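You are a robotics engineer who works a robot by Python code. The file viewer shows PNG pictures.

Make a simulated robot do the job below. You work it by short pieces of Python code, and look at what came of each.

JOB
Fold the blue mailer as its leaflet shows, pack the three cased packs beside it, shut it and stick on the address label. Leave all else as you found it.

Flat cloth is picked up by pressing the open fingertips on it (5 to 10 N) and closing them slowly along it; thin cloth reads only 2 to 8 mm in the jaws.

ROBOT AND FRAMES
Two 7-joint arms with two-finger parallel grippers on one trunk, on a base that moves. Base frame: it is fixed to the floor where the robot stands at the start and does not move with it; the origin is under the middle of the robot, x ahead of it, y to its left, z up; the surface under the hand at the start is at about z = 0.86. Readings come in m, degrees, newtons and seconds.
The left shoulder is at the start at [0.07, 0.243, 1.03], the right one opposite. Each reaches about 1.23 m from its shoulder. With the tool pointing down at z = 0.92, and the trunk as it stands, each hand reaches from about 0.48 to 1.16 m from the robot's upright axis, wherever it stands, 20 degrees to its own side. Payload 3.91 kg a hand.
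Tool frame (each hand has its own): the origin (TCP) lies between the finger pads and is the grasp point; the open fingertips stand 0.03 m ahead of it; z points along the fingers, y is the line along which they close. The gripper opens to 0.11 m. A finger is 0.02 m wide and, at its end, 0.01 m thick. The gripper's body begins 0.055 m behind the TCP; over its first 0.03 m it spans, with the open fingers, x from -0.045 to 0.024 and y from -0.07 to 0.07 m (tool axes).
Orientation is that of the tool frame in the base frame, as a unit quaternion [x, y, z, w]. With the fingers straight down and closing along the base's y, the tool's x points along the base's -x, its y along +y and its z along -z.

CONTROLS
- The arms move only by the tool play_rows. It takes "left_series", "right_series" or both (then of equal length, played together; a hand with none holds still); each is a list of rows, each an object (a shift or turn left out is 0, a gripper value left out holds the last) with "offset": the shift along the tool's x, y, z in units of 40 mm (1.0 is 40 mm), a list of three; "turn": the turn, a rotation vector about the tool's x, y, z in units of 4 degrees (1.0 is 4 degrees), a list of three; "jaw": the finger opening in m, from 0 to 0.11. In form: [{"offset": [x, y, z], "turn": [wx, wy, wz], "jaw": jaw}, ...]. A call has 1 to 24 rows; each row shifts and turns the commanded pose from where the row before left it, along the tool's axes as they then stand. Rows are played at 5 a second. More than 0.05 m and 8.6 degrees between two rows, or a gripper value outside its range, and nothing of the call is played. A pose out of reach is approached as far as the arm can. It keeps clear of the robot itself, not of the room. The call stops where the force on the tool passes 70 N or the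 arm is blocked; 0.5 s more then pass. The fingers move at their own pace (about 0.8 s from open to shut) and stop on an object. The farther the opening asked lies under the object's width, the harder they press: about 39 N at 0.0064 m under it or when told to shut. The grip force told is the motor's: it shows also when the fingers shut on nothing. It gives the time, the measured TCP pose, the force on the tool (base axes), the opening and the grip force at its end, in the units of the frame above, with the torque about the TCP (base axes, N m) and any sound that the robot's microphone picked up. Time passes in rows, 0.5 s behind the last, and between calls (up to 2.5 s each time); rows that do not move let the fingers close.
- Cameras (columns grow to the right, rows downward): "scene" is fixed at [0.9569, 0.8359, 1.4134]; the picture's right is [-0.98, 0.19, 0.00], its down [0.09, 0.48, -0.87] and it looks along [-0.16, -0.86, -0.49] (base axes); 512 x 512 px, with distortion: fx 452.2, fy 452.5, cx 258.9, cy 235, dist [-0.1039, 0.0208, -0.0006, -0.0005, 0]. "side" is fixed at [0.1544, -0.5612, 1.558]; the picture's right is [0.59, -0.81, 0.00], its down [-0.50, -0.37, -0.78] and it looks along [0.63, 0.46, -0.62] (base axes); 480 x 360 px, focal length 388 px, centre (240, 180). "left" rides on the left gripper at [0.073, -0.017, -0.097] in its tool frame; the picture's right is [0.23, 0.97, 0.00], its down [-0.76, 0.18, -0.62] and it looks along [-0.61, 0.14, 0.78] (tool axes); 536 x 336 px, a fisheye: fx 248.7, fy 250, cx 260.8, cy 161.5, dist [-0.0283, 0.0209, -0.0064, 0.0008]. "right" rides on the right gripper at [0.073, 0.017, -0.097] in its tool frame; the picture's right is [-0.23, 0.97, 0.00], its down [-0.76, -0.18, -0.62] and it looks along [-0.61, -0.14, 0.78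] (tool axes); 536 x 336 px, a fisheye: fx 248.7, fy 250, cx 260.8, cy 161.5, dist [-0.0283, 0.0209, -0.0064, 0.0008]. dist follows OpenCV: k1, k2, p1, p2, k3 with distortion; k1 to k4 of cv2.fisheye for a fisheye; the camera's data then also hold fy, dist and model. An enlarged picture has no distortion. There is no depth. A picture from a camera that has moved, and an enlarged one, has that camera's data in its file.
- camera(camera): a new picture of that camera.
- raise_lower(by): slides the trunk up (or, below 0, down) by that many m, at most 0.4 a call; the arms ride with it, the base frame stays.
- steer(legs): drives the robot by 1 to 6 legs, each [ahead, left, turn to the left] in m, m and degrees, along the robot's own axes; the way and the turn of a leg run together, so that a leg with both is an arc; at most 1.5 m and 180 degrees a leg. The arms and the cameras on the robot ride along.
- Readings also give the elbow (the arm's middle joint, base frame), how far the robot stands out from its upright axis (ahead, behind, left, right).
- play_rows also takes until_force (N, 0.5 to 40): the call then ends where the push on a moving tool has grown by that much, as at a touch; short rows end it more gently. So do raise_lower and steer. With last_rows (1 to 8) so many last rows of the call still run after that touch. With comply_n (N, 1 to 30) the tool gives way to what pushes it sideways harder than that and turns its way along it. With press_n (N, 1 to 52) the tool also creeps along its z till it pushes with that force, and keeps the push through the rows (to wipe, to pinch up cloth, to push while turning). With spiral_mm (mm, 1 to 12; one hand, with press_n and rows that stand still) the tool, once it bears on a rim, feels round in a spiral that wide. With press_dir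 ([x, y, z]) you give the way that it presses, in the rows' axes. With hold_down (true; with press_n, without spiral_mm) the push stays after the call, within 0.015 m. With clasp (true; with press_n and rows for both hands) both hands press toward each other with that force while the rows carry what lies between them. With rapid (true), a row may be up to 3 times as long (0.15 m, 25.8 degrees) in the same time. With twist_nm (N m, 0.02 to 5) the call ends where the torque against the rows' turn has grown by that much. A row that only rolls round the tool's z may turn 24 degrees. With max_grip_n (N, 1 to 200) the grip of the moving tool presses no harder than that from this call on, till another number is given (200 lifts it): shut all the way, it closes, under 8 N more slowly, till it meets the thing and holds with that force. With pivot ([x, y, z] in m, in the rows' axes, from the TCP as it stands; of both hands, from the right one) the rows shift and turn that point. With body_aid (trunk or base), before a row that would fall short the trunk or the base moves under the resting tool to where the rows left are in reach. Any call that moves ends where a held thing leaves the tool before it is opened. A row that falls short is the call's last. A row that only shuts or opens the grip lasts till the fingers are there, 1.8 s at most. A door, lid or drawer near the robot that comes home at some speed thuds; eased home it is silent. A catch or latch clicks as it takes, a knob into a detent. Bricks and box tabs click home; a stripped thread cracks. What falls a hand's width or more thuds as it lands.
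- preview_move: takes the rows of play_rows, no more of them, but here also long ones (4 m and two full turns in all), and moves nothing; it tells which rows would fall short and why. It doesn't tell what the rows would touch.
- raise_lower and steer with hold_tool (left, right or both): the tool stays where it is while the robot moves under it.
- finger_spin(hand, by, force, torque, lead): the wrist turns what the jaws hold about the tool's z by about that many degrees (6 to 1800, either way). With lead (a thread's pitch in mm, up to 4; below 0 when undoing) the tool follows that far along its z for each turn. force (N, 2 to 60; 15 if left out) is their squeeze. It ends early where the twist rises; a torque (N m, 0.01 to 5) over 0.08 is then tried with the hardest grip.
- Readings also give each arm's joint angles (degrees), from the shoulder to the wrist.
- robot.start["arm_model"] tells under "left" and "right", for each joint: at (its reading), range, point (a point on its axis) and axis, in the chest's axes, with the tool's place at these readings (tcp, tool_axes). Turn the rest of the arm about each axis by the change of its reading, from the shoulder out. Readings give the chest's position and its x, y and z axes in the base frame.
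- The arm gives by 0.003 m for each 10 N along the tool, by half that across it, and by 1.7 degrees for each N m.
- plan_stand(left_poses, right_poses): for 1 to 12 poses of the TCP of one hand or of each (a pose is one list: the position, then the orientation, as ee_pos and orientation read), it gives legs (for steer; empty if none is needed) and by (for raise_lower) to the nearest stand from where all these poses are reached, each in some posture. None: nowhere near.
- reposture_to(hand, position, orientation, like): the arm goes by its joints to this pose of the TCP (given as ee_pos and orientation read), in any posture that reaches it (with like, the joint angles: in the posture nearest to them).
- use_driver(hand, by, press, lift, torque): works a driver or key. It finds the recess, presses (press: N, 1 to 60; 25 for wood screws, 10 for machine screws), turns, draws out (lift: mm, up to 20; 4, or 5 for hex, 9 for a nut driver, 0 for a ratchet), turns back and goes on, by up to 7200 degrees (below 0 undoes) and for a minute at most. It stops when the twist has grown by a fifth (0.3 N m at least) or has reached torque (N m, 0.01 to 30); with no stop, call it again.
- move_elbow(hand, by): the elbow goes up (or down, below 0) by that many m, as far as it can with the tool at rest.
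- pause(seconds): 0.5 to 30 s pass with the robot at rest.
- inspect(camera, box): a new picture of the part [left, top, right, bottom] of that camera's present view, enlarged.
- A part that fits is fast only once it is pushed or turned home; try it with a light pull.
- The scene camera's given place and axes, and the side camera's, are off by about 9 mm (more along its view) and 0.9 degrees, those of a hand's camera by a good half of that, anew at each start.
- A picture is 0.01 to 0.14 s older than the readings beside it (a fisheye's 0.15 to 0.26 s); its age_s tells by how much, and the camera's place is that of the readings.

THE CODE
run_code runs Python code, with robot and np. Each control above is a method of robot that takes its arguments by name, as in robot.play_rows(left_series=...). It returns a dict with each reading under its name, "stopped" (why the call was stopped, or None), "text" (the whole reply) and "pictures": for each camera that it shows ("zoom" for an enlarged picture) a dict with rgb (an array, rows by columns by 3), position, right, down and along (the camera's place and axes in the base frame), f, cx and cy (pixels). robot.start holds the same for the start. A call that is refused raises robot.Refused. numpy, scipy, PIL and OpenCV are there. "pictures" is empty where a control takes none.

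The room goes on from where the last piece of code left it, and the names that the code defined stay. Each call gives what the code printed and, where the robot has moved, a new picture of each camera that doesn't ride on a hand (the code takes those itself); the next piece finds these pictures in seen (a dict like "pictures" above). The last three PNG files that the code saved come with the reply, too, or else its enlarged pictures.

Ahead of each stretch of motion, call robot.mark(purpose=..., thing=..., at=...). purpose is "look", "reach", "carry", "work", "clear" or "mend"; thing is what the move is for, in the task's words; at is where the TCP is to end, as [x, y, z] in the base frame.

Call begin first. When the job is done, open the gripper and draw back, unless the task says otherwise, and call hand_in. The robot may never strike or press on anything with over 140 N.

Request:
begin()

```text
The code runs in /workdir/runs/start0.
t: 0.0
left_ee_pos: [0.5858, 0.2596, 1.1698]
left_orientation: [0.0, 1.0, 0.001, -0.001]
left_contact_force: [-0.4, -0.7, 0.0]
left_moment: [0.03, -0.01, -0.01]
left_finger_gap: 0.11
left_grasp_force: 0.1
left_joint angles: [106.1, 55.1, -68.6, 117.2, -64.3, 115.2, -110.3]
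left_elbow: [0.391, 0.6669, 1.1359]
right_ee_pos: [0.7463, -0.4755, 1.1302]
right_orientation: [-0.001, 1.0, 0.0, 0.0]
right_contact_force: [-0.3, 0.0, 0.2]
right_moment: [-0.02, -0.01, -0.01]
right_finger_gap: 0.11
right_grasp_force: 0.1
right_joint angles: [-26.9, 130.5, 31.3, 93.9, 125.1, -85.5, 22.9]
right_elbow: [0.2611, -0.6384, 1.3425]
trunk travel left (down, up): [-0.475, 0.465]
robot x, y, heading: [0.0027, -0.0017, 0.1]
stands out: [0.798, 0.27, 0.757, 0.74]
chest position: [0.009, -0.0004, 1.0297]
chest axes: [[1.0, 0.0, -0.008], [0.0, 1.0, 0.0006], [0.008, -0.0006, 1.0]]
at 0 s; pictures: scene, side
```

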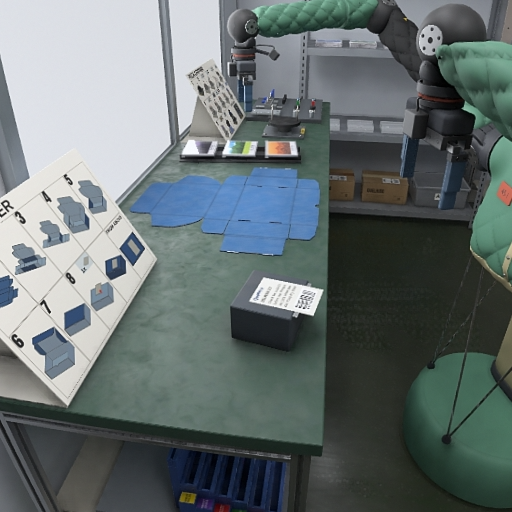

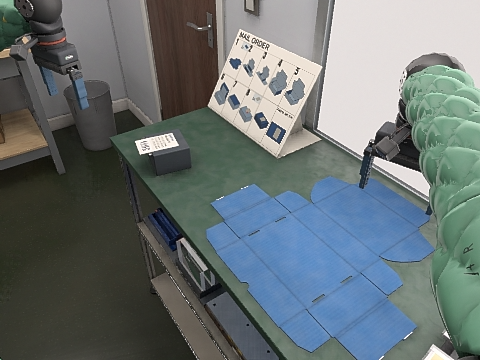

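```python
from PIL import Image
import cv2, os
print(robot.start.keys())
for k,v in robot.start['pictures'].items():
    print(k,{a:b for a,b in v.items() if a!='rgb'})
print(robot.start['arm_model'])
def save(p,name,scale=1):
    im=Image.fromarray(np.asarray(p['rgb'] if isinstance(p,dict) else p).astype(np.uint8))
    if scale!=1: im=im.resize((int(im.width*scale),int(im.height*scale)),Image.LANCZOS)
    im.save(name)
r=robot.inspect(camera='side',box=[200,20,330,160]); z1=r['pictures']['zoom']; print(z1['rgb'].shape,{a:b for a,b in z1.items() if a!='rgb'}); save(z1,'a.png')
r=robot.inspect(camera='scene',box=[0,140,170,410]); z2=r['pictures']['zoom']; save(z2,'b.png')
r=robot.inspect(camera='side',box=[195,165,445,360]); z3=r['pictures']['zoom']; save(z3,'c.png')
```

```text
dict_keys(['stopped', 'text', 't', 'left_ee_pos', 'left_orientation', 'left_contact_force', 'left_moment', 'left_finger_gap', 'left_grasp_force', 'left_joint angles', 'left_elbow', 'right_ee_pos', 'right_orientation', 'right_contact_force', 'right_moment', 'right_finger_gap', 'right_grasp_force', 'right_joint angles', 'right_elbow', 'trunk travel left (down, up)', 'robot x, y, heading', 'stands out', 'chest position', 'chest axes', 'pictures', 'arm_model'])
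scene {'position': array([0.9569, 0.8359, 1.4134]), 'right': array([-0.9824,  0.1866,  0.    ]), 'down': array([ 0.0918,  0.483 , -0.8708]), 'along': array([-0.1625, -0.8555, -0.4917]), 'f': 452.2, 'cx': 258.9, 'cy': 235.0, 'fy': 452.5, 'dist': array([-0.1039,  0.0208, -0.0006, -0.0005,  0.    ]), 'model': 'radial', 'age_s': 0.101}
right {'position': array([ 0.6728, -0.4577,  1.2272]), 'right': array([0.2285, 0.9735, 0.0016]), 'down': array([ 0.7621, -0.1799,  0.622 ]), 'along': array([ 0.6058, -0.1409, -0.783 ]), 'f': 248.7, 'cx': 260.8, 'cy': 161.5, 'fy': 250.0, 'dist': array([-0.0283,  0.0209, -0.0064,  0.0008]), 'model': 'fisheye', 'age_s': 0.192}
left {'position': array([0.5122, 0.2434, 1.2681]), 'right': array([-0.2289,  0.9734,  0.    ]), 'down': array([0.7616, 0.1791, 0.6227]), 'along': array([ 0.6062,  0.1425, -0.7824]), 'f': 248.7, 'cx': 260.8, 'cy': 161.5, 'fy': 250.0, 'dist': array([-0.0283,  0.0209, -0.0064,  0.0008]), 'model': 'fisheye', 'age_s': 0.229}
side {'position': array([ 0.1544, -0.5612,  1.558 ]), 'right': array([ 0.5905, -0.8071,  0.    ]), 'down': array([-0.5014, -0.3669, -0.7836]), 'along': array([ 0.6324,  0.4627, -0.6213]), 'f': 387.6, 'cx': 240.0, 'cy': 180.0, 'age_s': 0.114}
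{'left': {'at': [106.13, 55.1, -68.6, 117.16, -64.28, 115.21, -110.32], 'range': [[-66.0, 170.0], [-23.0, 147.0], [-147.0, 147.0], [2.0, 144.0], [-164.0, 164.0], [-115.0, 115.0], [-172.0, 172.0]], 'point': [[0.0617, 0.1564, 0.0011], [0.0617, 0.2431, 0.0011], [0.1507, 0.3762, 0.0275], [0.3815, 0.6669, 0.1102], [0.4595, 0.5495, 0.1941], [0.5641, 0.2617, 0.3404], [0.565, 0.2616, 0.2854]], 'axis': [[0.0, -1.0, 0.0006], [-0.2855, 0.0005, 0.9584], [-0.5483, -0.8203, -0.1628], [0.5526, -0.2092, -0.8068], [-0.3082, 0.848, -0.4311], [0.9375, 0.3478, 0.014], [-0.0151, 0.0005, 0.9999]], 'slides': [False, False, False, False, False, False, False], 'tcp': [0.567, 0.2615, 0.1505], 'tool_axes': [[-0.9999, -0.0006, -0.0151], [-0.0006, 1.0, -0.0006], [0.0151, -0.0005, -0.9999]]}, 'right': {'at': [-26.85, 130.46, 31.35, 93.86, 125.09, -85.51, 22.89], 'range': [[-66.0, 170.0], [-23.0, 147.0], [-147.0, 147.0], [2.0, 144.0], [-164.0, 164.0], [-115.0, 115.0], [-172.0, 172.0]], 'point': [[0.0617, -0.1553, 0.0013], [0.0617, -0.2419, 0.0014], [0.1085, -0.3653, 0.0958], [0.2526, -0.6407, 0.315], [0.4125, -0.606, 0.3262], [0.7246, -0.4743, 0.3044], [0.7255, -0.4743, 0.2494]], 'axis': [[0.0, -1.0, 0.0006], [-0.8958, 0.0003, 0.4445], [0.2885, -0.7605, 0.5818], [-0.1772, 0.5547, 0.813], [0.9194, 0.3881, -0.0644], [0.3892, -0.9211, 0.0062], [0.0152, -0.0003, -0.9999]], 'slides': [False, False, False, False, False, False, False], 'tcp': [0.7275, -0.4743, 0.1144], 'tool_axes': [[-0.9999, -0.0004, -0.0152], [-0.0004, 1.0, -0.0003], [0.0152, -0.0003, -0.9999]]}}
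(360, 480, 3) {'position': array([ 0.1544, -0.5612,  1.558 ]), 'right': array([ 0.5905, -0.8071,  0.    ]), 'down': array([-0.5014, -0.3669, -0.7836]), 'along': array([ 0.6324,  0.4627, -0.6213]), 'f': 996.6, 'cx': 175.7, 'cy': 411.4, 'age_s': 0.114}
at 0 s; pictures: a.png, b.png, c.png
```

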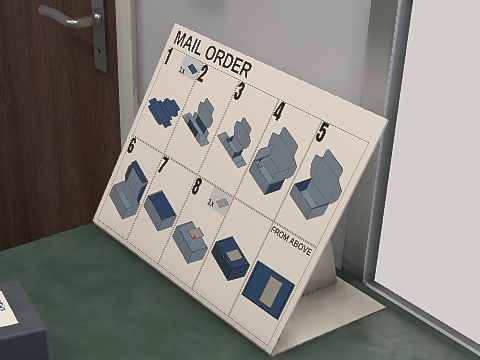

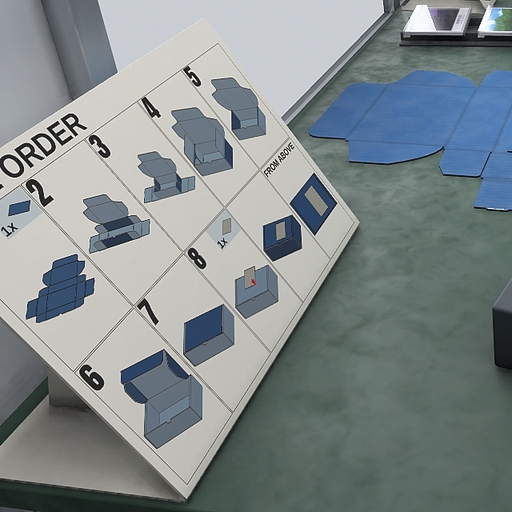

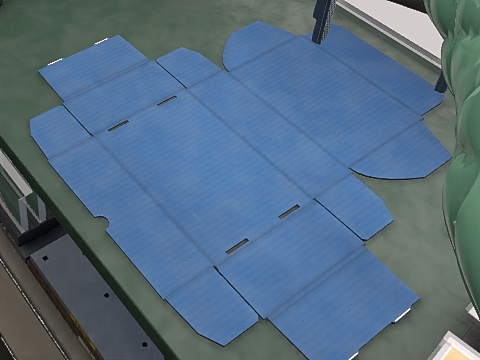

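```python
def zoom(cam,box,name=None,scale=1):
    r=robot.inspect(camera=cam,box=box); z=r['pictures']['zoom']
    if name: save(z,name,scale)
    return z
zoom('scene',[0,235,60,310],'a.png',2)
zoom('scene',[25,170,115,260],'b.png',2)
zoom('scene',[20,285,120,385],'c.png',2)
```

```text
at 0 s; pictures: a.png, b.png, c.png
```

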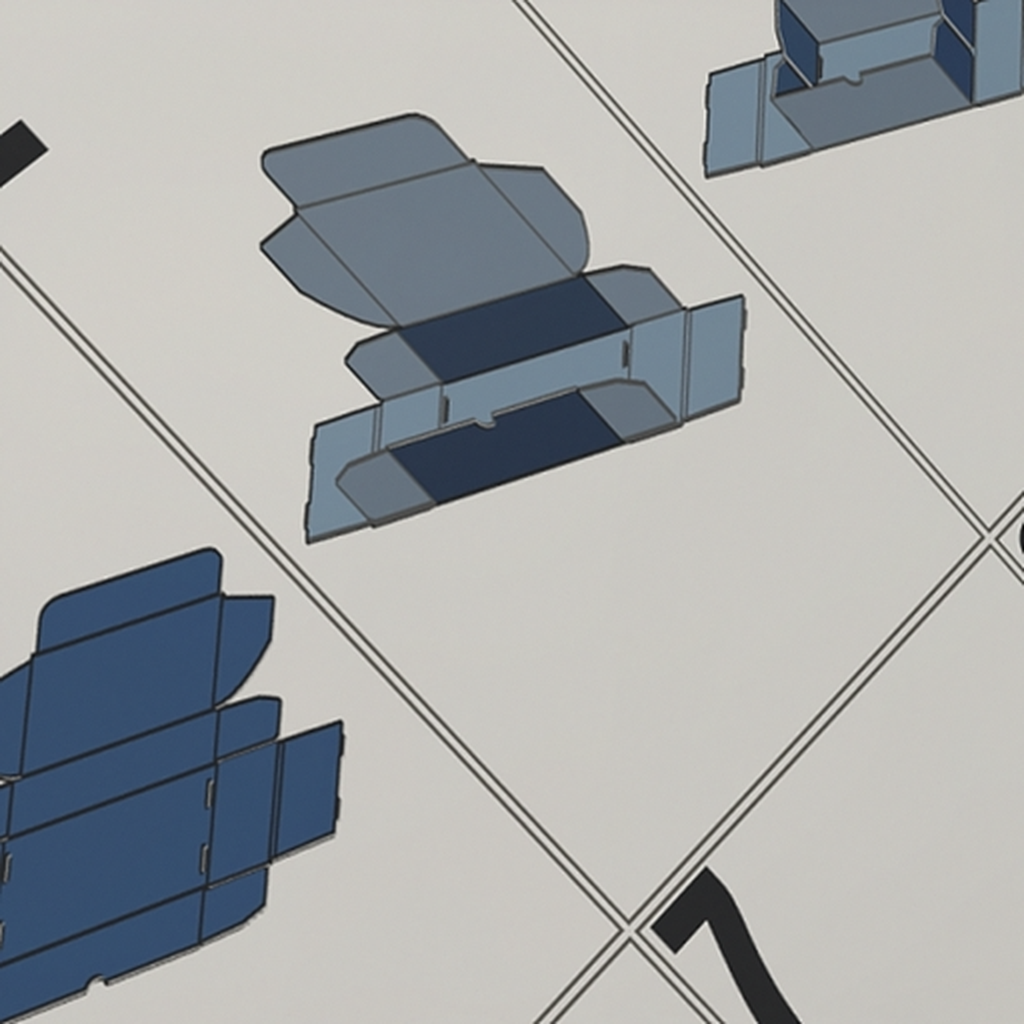

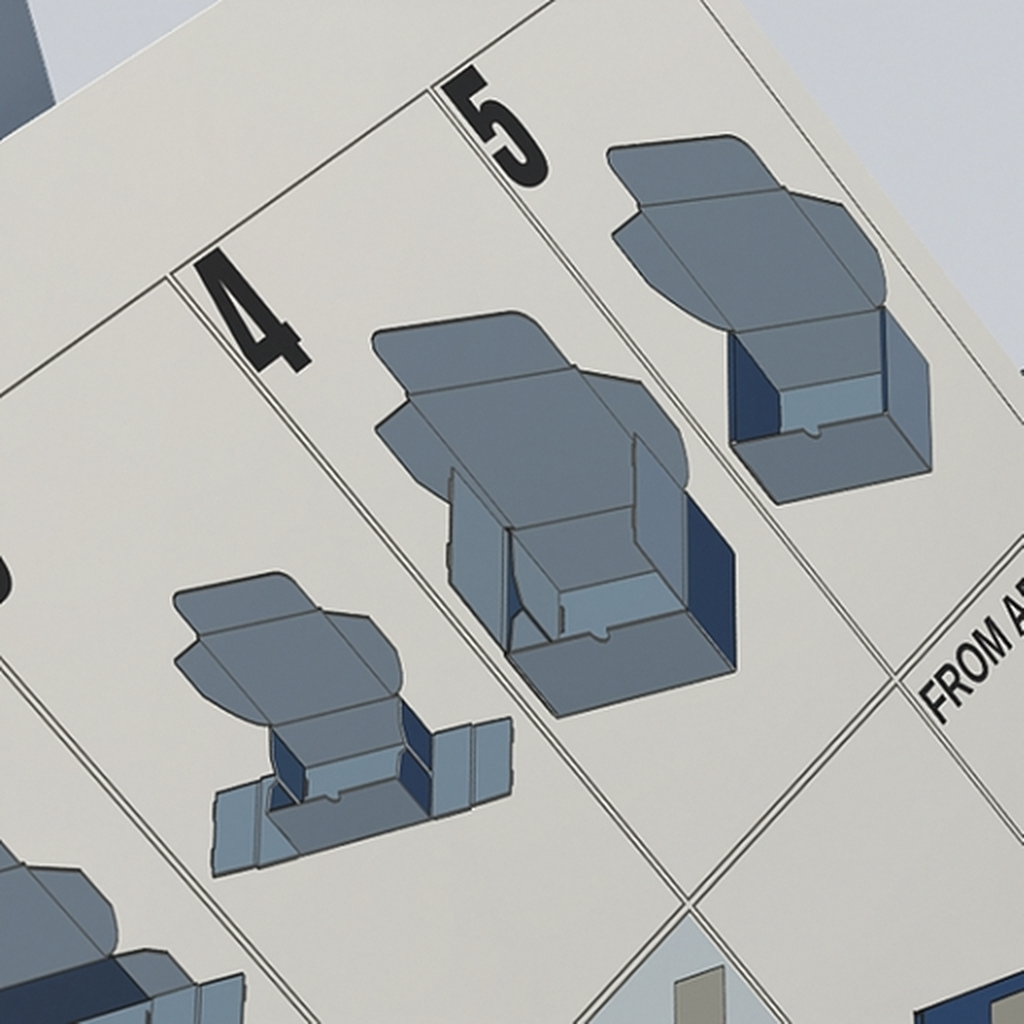

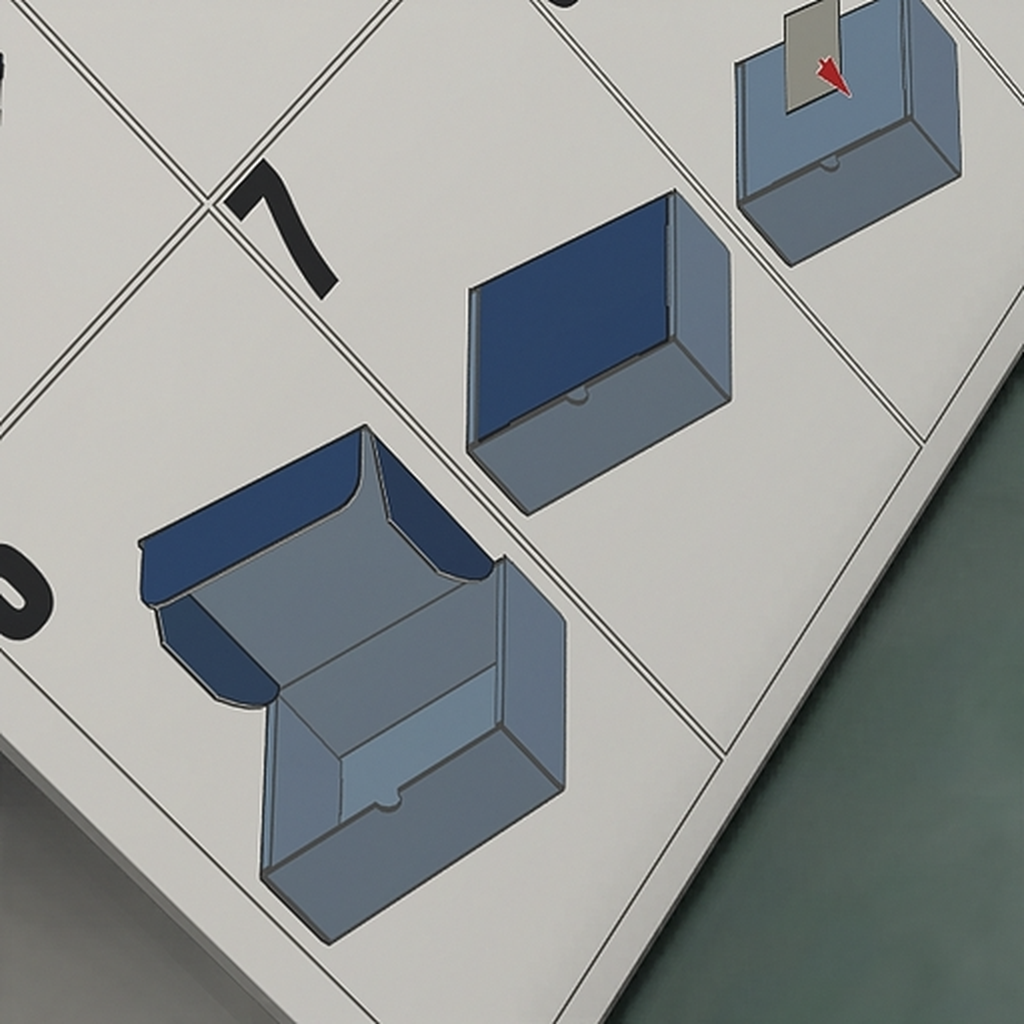

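```python
zoom('scene',[70,225,160,315],'a.png',2)
r=robot.camera(camera='left'); save(r['pictures']['left'],'b.png',2)
r=robot.camera(camera='right'); save(r['pictures']['right'],'c.png',2)
```

```text
at 0 s; pictures: a.png, b.png, c.png
```

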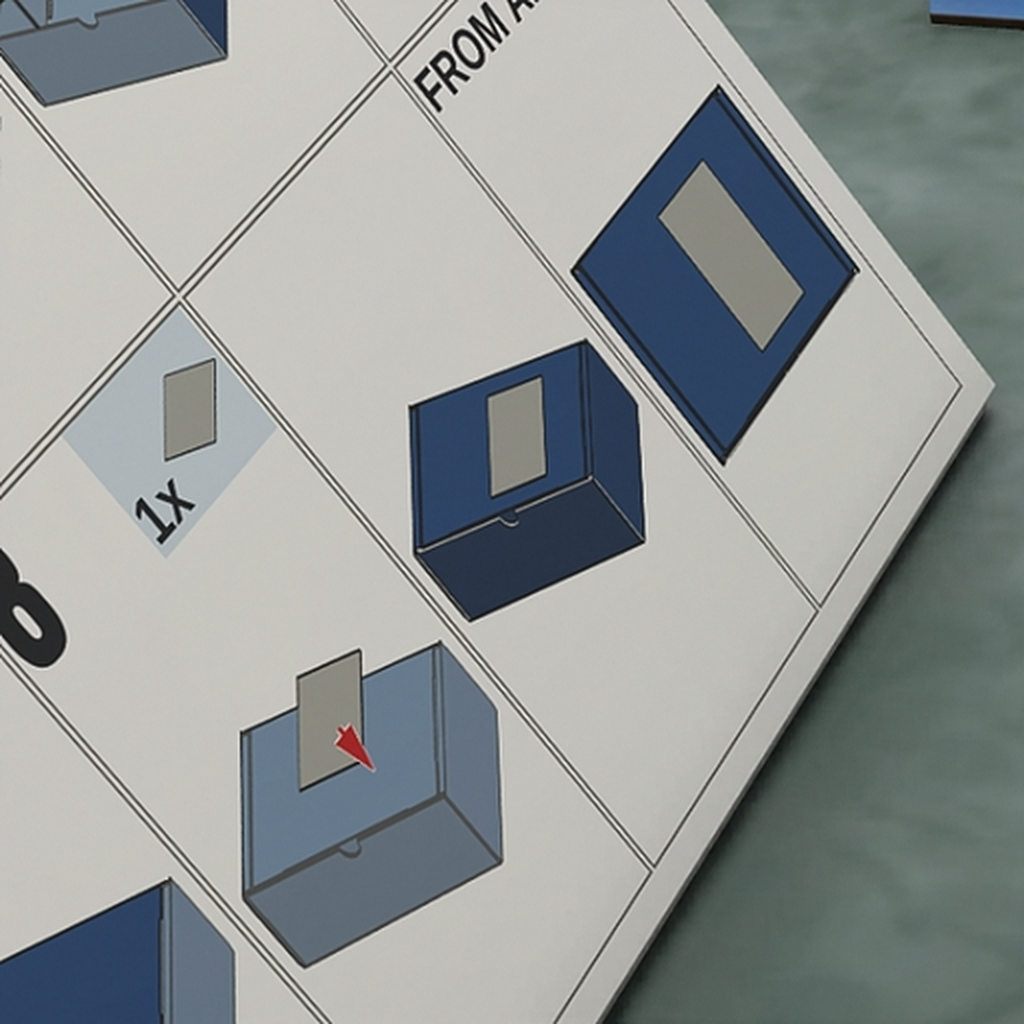

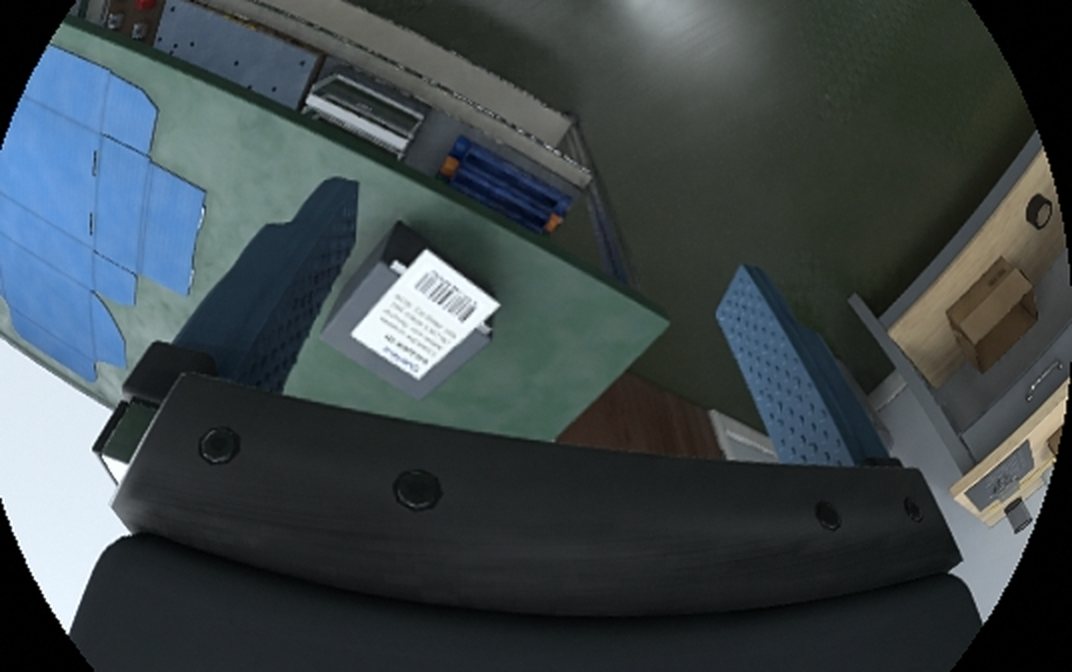

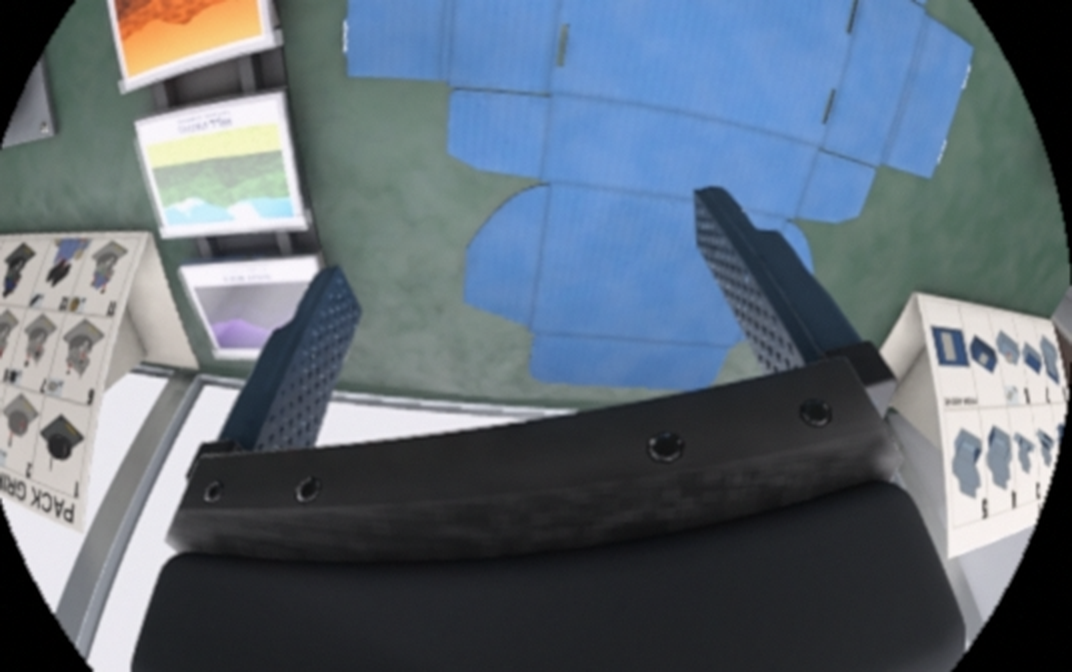

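```python
def project(p,P):
    P=np.asarray(P,float); d=P-np.array(p['position'])
    x=d@np.array(p['right']); y=d@np.array(p['down']); z=d@np.array(p['along'])
    f=p['f']; fy=p.get('fy',f); m=p.get('model')
    if m=='fisheye':
        r=np.hypot(x,y); th=np.arctan2(r,z); k=p['dist']
        td=th*(1+k[0]*th**2+k[1]*th**4+k[2]*th**6+k[3]*th**8); s=td/np.maximum(r,1e-9)
        return np.stack([p['cx']+f*x*s,p['cy']+fy*y*s],-1)
    z=np.where(z<1e-3,1e-3,z)
    a=x/z;b=y/z
    if m=='radial':
        k1,k2,p1,p2,k3=p['dist']; r2=a*a+b*b; g=1+k1*r2+k2*r2**2+k3*r2**3
        a,b=a*g+2*p1*a*b+p2*(r2+2*a*a), b*g+p1*(r2+2*b*b)+2*p2*a*b
    return np.stack([p['cx']+f*a,p['cy']+fy*b],-1)
def ray(p,uv):
    f=p['f']; fy=p.get('fy',f); m=p.get('model')
    K=np.array([[f,0,p['cx']],[0,fy,p['cy']],[0,0,1.]])
    if m=='fisheye':
        a=(uv[0]-p['cx'])/f;b=(uv[1]-p['cy'])/fy; td=np.hypot(a,b); k=p['dist']; th=td
        for i in range(30): th=td/(1+k[0]*th**2+k[1]*th**4+k[2]*th**6+k[3]*th**8)
        v=np.array([a/max(td,1e-9)*np.sin(th),b/max(td,1e-9)*np.sin(th),np.cos(th)])
    elif m=='radial':
        a,b=cv2.undistortPoints(np.array([[uv]],float),K,np.array(p['dist']))[0,0]; v=np.array([a,b,1])
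    else: v=np.array([(uv[0]-p['cx'])/f,(uv[1]-p['cy'])/fy,1])
    d=v[0]*np.array(p['right'])+v[1]*np.array(p['down'])+v[2]*np.array(p['along'])
    return np.array(p['position']),d/np.linalg.norm(d)
def onz(p,uv,z):
    o,d=ray(p,uv); return o+d*(z-o[2])/d[2]
def tri(obs):
    A=np.zeros((3,3));b=np.zeros(3)
    for p,uv in obs:
        o,d=ray(p,uv); M=np.eye(3)-np.outer(d,d); A+=M;b+=M@o
    X=np.linalg.solve(A,b)
    return X,[np.linalg.norm(np.cross(X-ray(p,uv)[0],ray(p,uv)[1])) for p,uv in obs]
def ortho(p,z,xr,yr,res=0.001,grid=0.05):
    # image up = +x, left = +y
    xs=np.arange(xr[1],xr[0],-res); ys=np.arange(yr[1],yr[0],-res)
    X,Y=np.meshgrid(xs,ys,indexing='ij'); P=np.stack([X,Y,np.full_like(X,z)],-1)
    uv=project(p,P).astype(np.float32)
    im=cv2.remap(np.asarray(p['rgb']).astype(np.uint8),uv[...,0],uv[...,1],cv2.INTER_CUBIC)
    if grid:
        for x in np.arange(np.ceil(xr[0]/grid)*grid,xr[1],grid):
            v=int(round((xr[1]-x)/res)); 
            im[v:v+1,::4]=(255,255,0); cv2.putText(im,'%.2f'%x,(2,v-2),0,0.4,(255,0,0),1)
        for y in np.arange(np.ceil(yr[0]/grid)*grid,yr[1],grid):
            u=int(round((yr[1]-y)/res)); im[::4,u:u+1]=(255,255,0); cv2.putText(im,'%.2f'%y,(u+2,12),0,0.4,(255,0,0),1)
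    return im
S0=robot.start['pictures']
zs=zoom('scene',[120,120,340,340]); zd=zoom('side',[190,150,470,360])
save(ortho(zs,0.863,(0.55,1.35),(-0.8,0.3)),'a.png')
save(ortho(zd,0.863,(0.55,1.35),(-0.8,0.3)),'b.png')
save(ortho(S0['right'],0.863,(0.55,1.35),(-0.8,0.3)),'c.png')
```

```text
at 0 s; pictures: a.png, b.png, c.png
```

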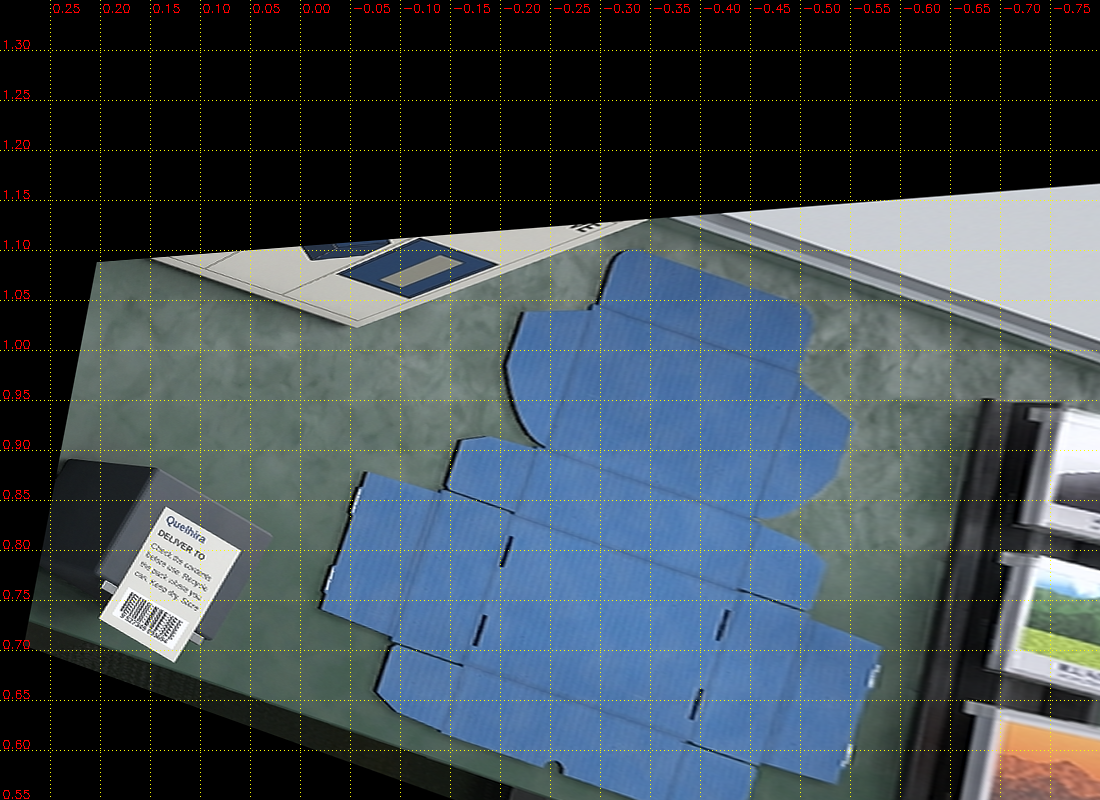

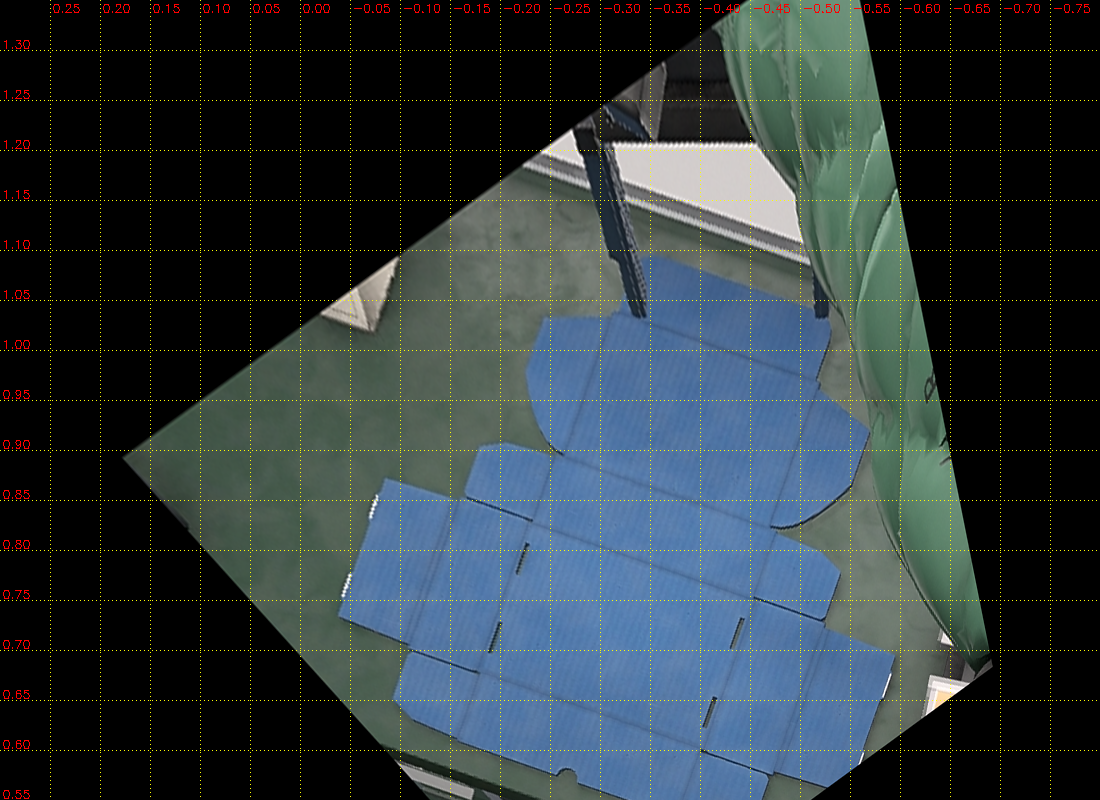

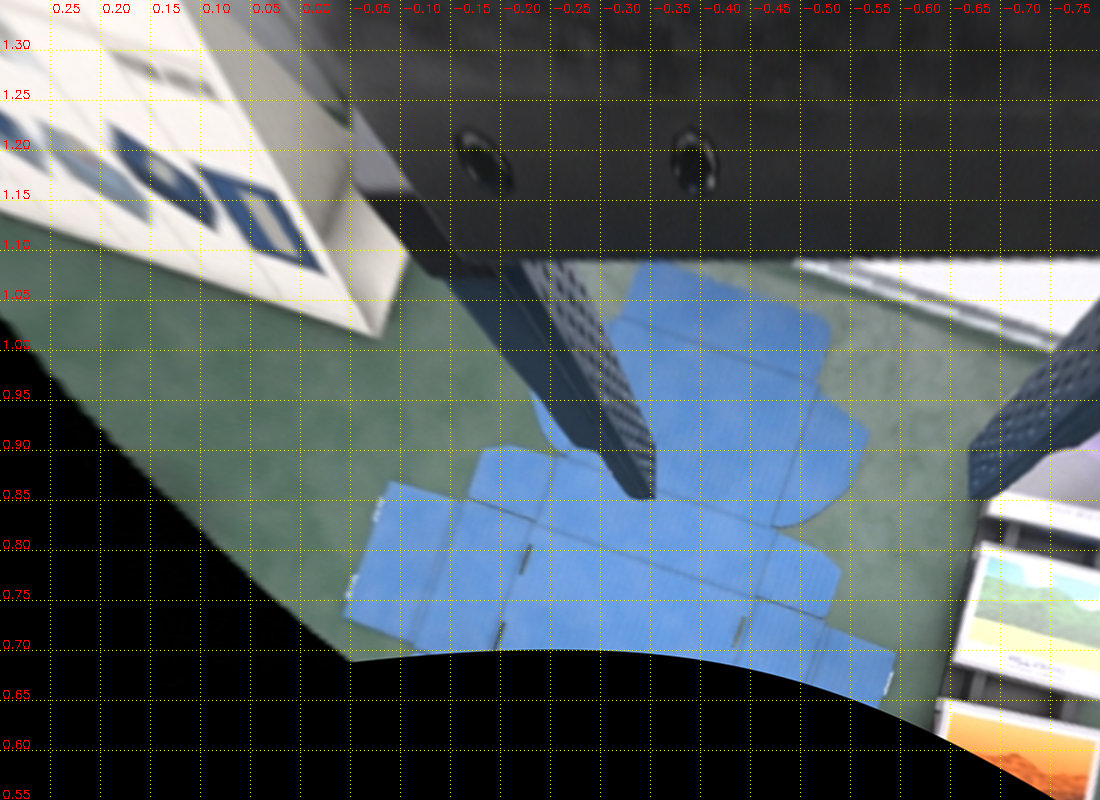

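```python
def frame(o,deg):
    a=np.radians(deg); R=np.array([[np.cos(a),-np.sin(a),0],[np.sin(a),np.cos(a),0],[0,0,1]]); return np.array(o,float),R
def mosaic(ps,F,z,xr,yr,res=0.0005,grid=0.02):
    o,R=F
    xs=np.arange(xr[1],xr[0],-res); ys=np.arange(yr[1],yr[0],-res)
    X,Y=np.meshgrid(xs,ys,indexing='ij'); P=np.stack([X,Y,np.full_like(X,z)],-1)@R.T+o
    out=np.zeros(X.shape+(3,),np.uint8)
    for p in ps:
        uv=project(p,P).astype(np.float32); h,w=p['rgb'].shape[:2]
        ok=(uv[...,0]>1)&(uv[...,0]<w-2)&(uv[...,1]>1)&(uv[...,1]<h-2)&(((P-p['position'])@p['along'])>0)
        im=cv2.remap(np.asarray(p['rgb']).astype(np.uint8),uv[...,0],uv[...,1],cv2.INTER_CUBIC)
        out[ok]=im[ok]
    if grid:
        for x in np.arange(np.ceil(xr[0]/grid)*grid,xr[1],grid):
            v=int(round((xr[1]-x)/res)); out[v:v+1,::8]=(255,255,0); cv2.putText(out,'%d'%round(x*1000),(2,v-2),0,0.4,(255,60,60),1)
        for y in np.arange(np.ceil(yr[0]/grid)*grid,yr[1],grid):
            u=int(round((yr[1]-y)/res)); out[::8,u:u+1]=(255,255,0); cv2.putText(out,'%d'%round(y*1000),(u+2,12),0,0.4,(255,60,60),1)
    return out
def tiles(cam,box,w,h):
    out=[]
    for x in np.arange(box[0],box[2]-w*0.1,w*0.9):
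        for y in np.arange(box[1],box[3]-h*0.1,h*0.9):
            W,H={'side':(480,360),'scene':(512,512)}.get(cam,(536,336))
            x0=min(x,W-w);y0=min(y,H-h)
            out.append(zoom(cam,[int(x0),int(y0),int(x0+w),int(y0+h)]))
    return out
T_side0=tiles('side',[195,165,470,360],96,72)
F0=frame([0.715,-0.315,0.86],-18.5)
m=mosaic(T_side0,F0,0.003,(-0.19,0.40),(-0.32,0.32),0.0005); save(m,'a.png')
print(len(T_side0))
```

```text
12
at 0 s; pictures: a.png
```

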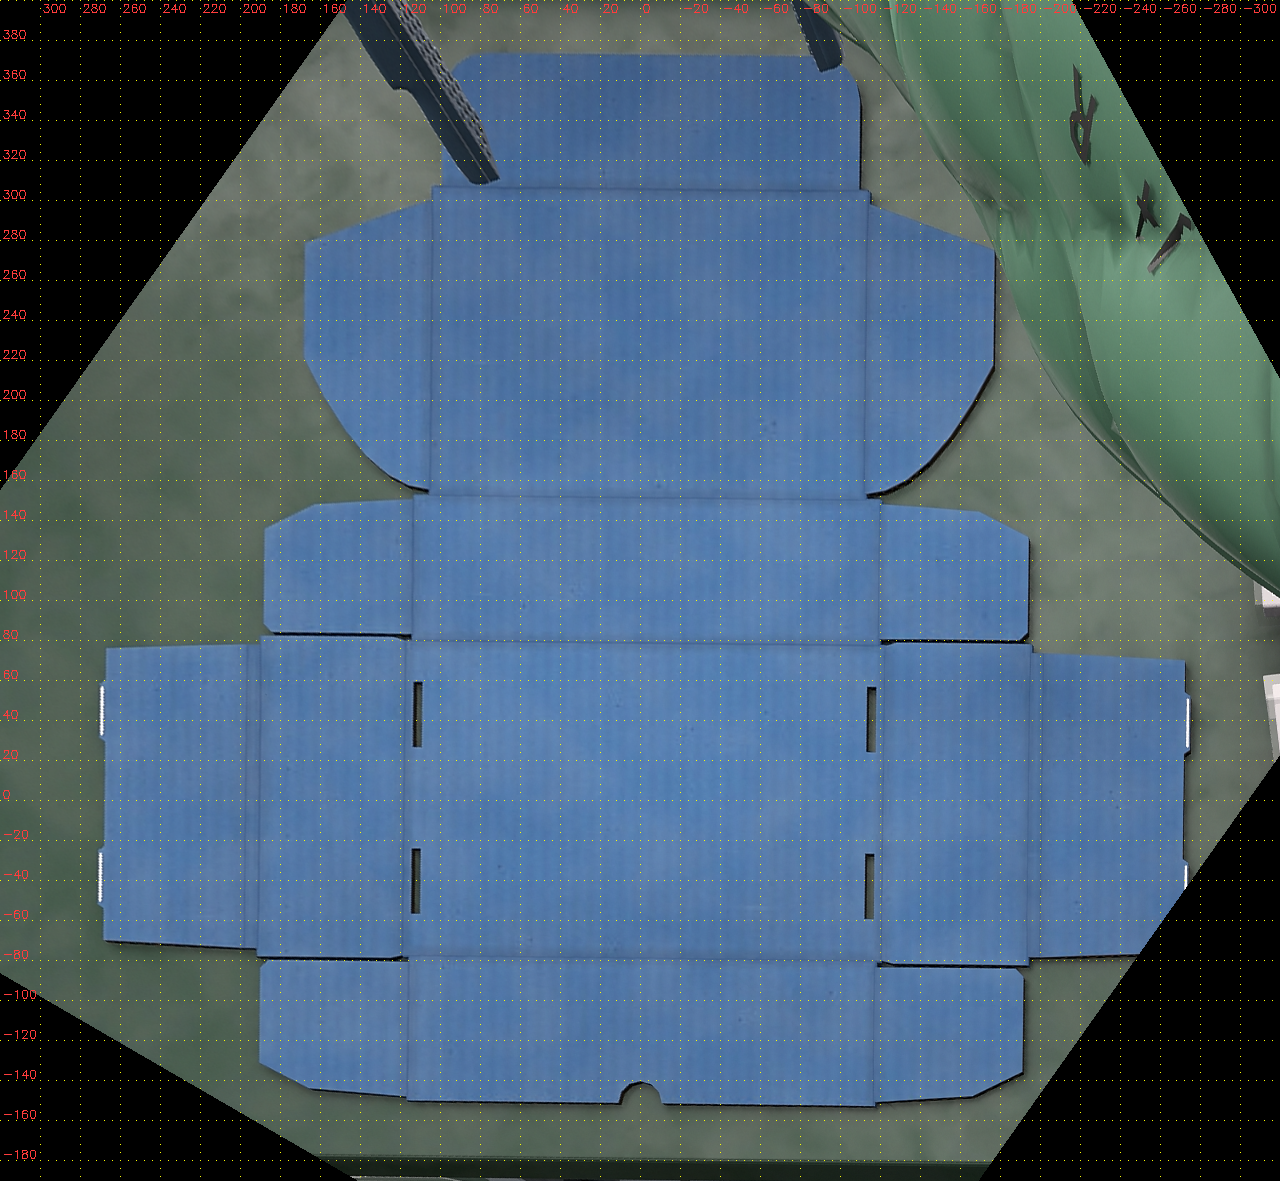

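```python
zoom('scene',[210,200,295,285],'a.png',2)
zoom('scene',[128,160,213,245],'b.png',2)
zoom('scene',[240,160,325,245],'c.png',2)
```

```text
at 0 s; pictures: a.png, b.png, c.png
```

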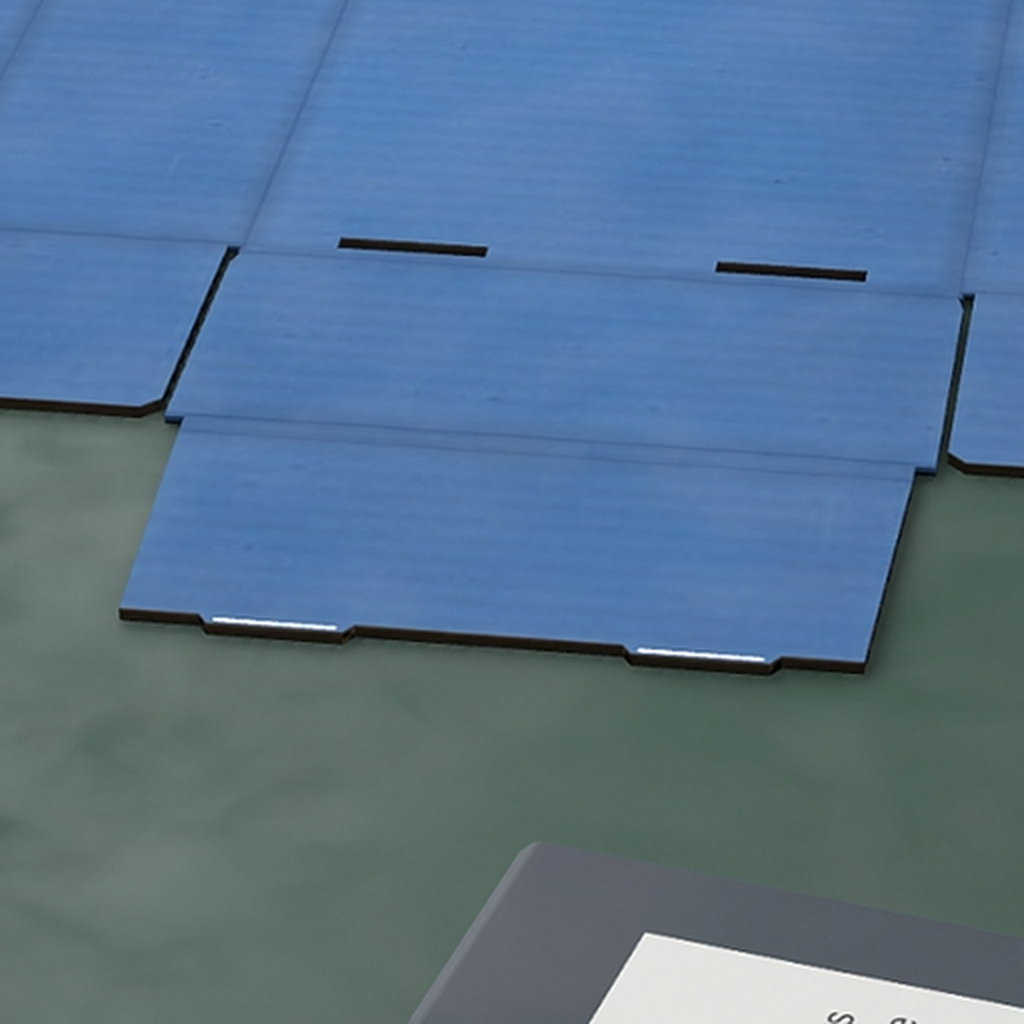

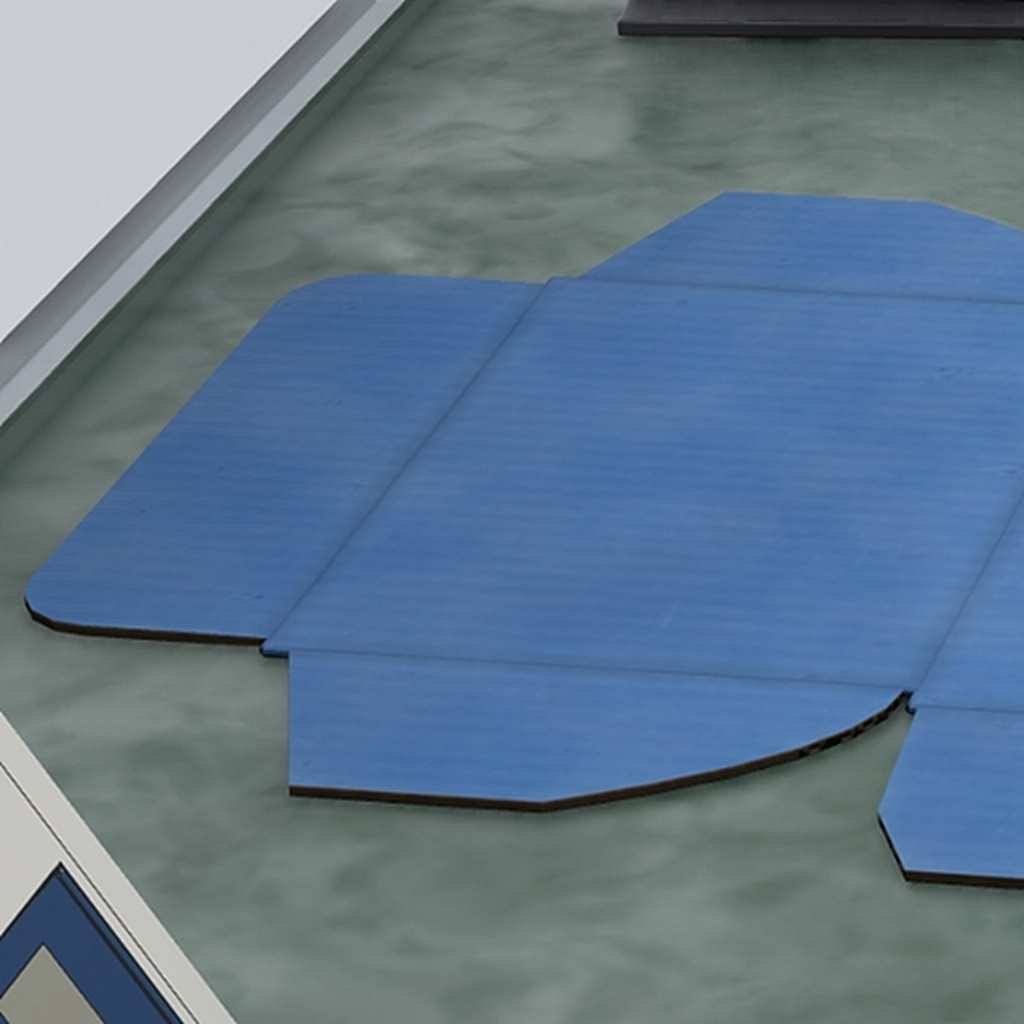

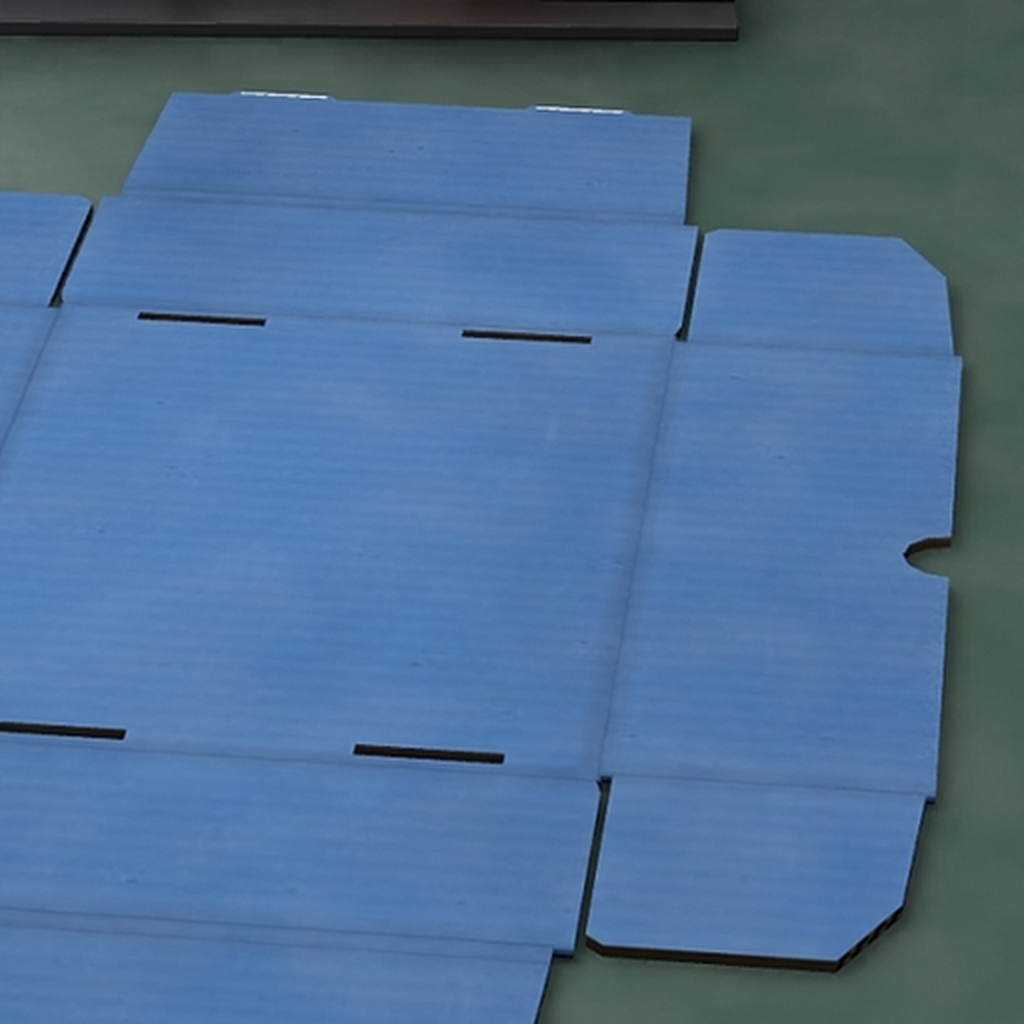

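```python
zoom('scene',[175,90,305,220],'a.png',2)
zoom('scene',[225,255,330,360],'b.png',2)
zoom('side',[125,120,205,180],'c.png',2)
```

```text
at 0 s; pictures: a.png, b.png, c.png
```

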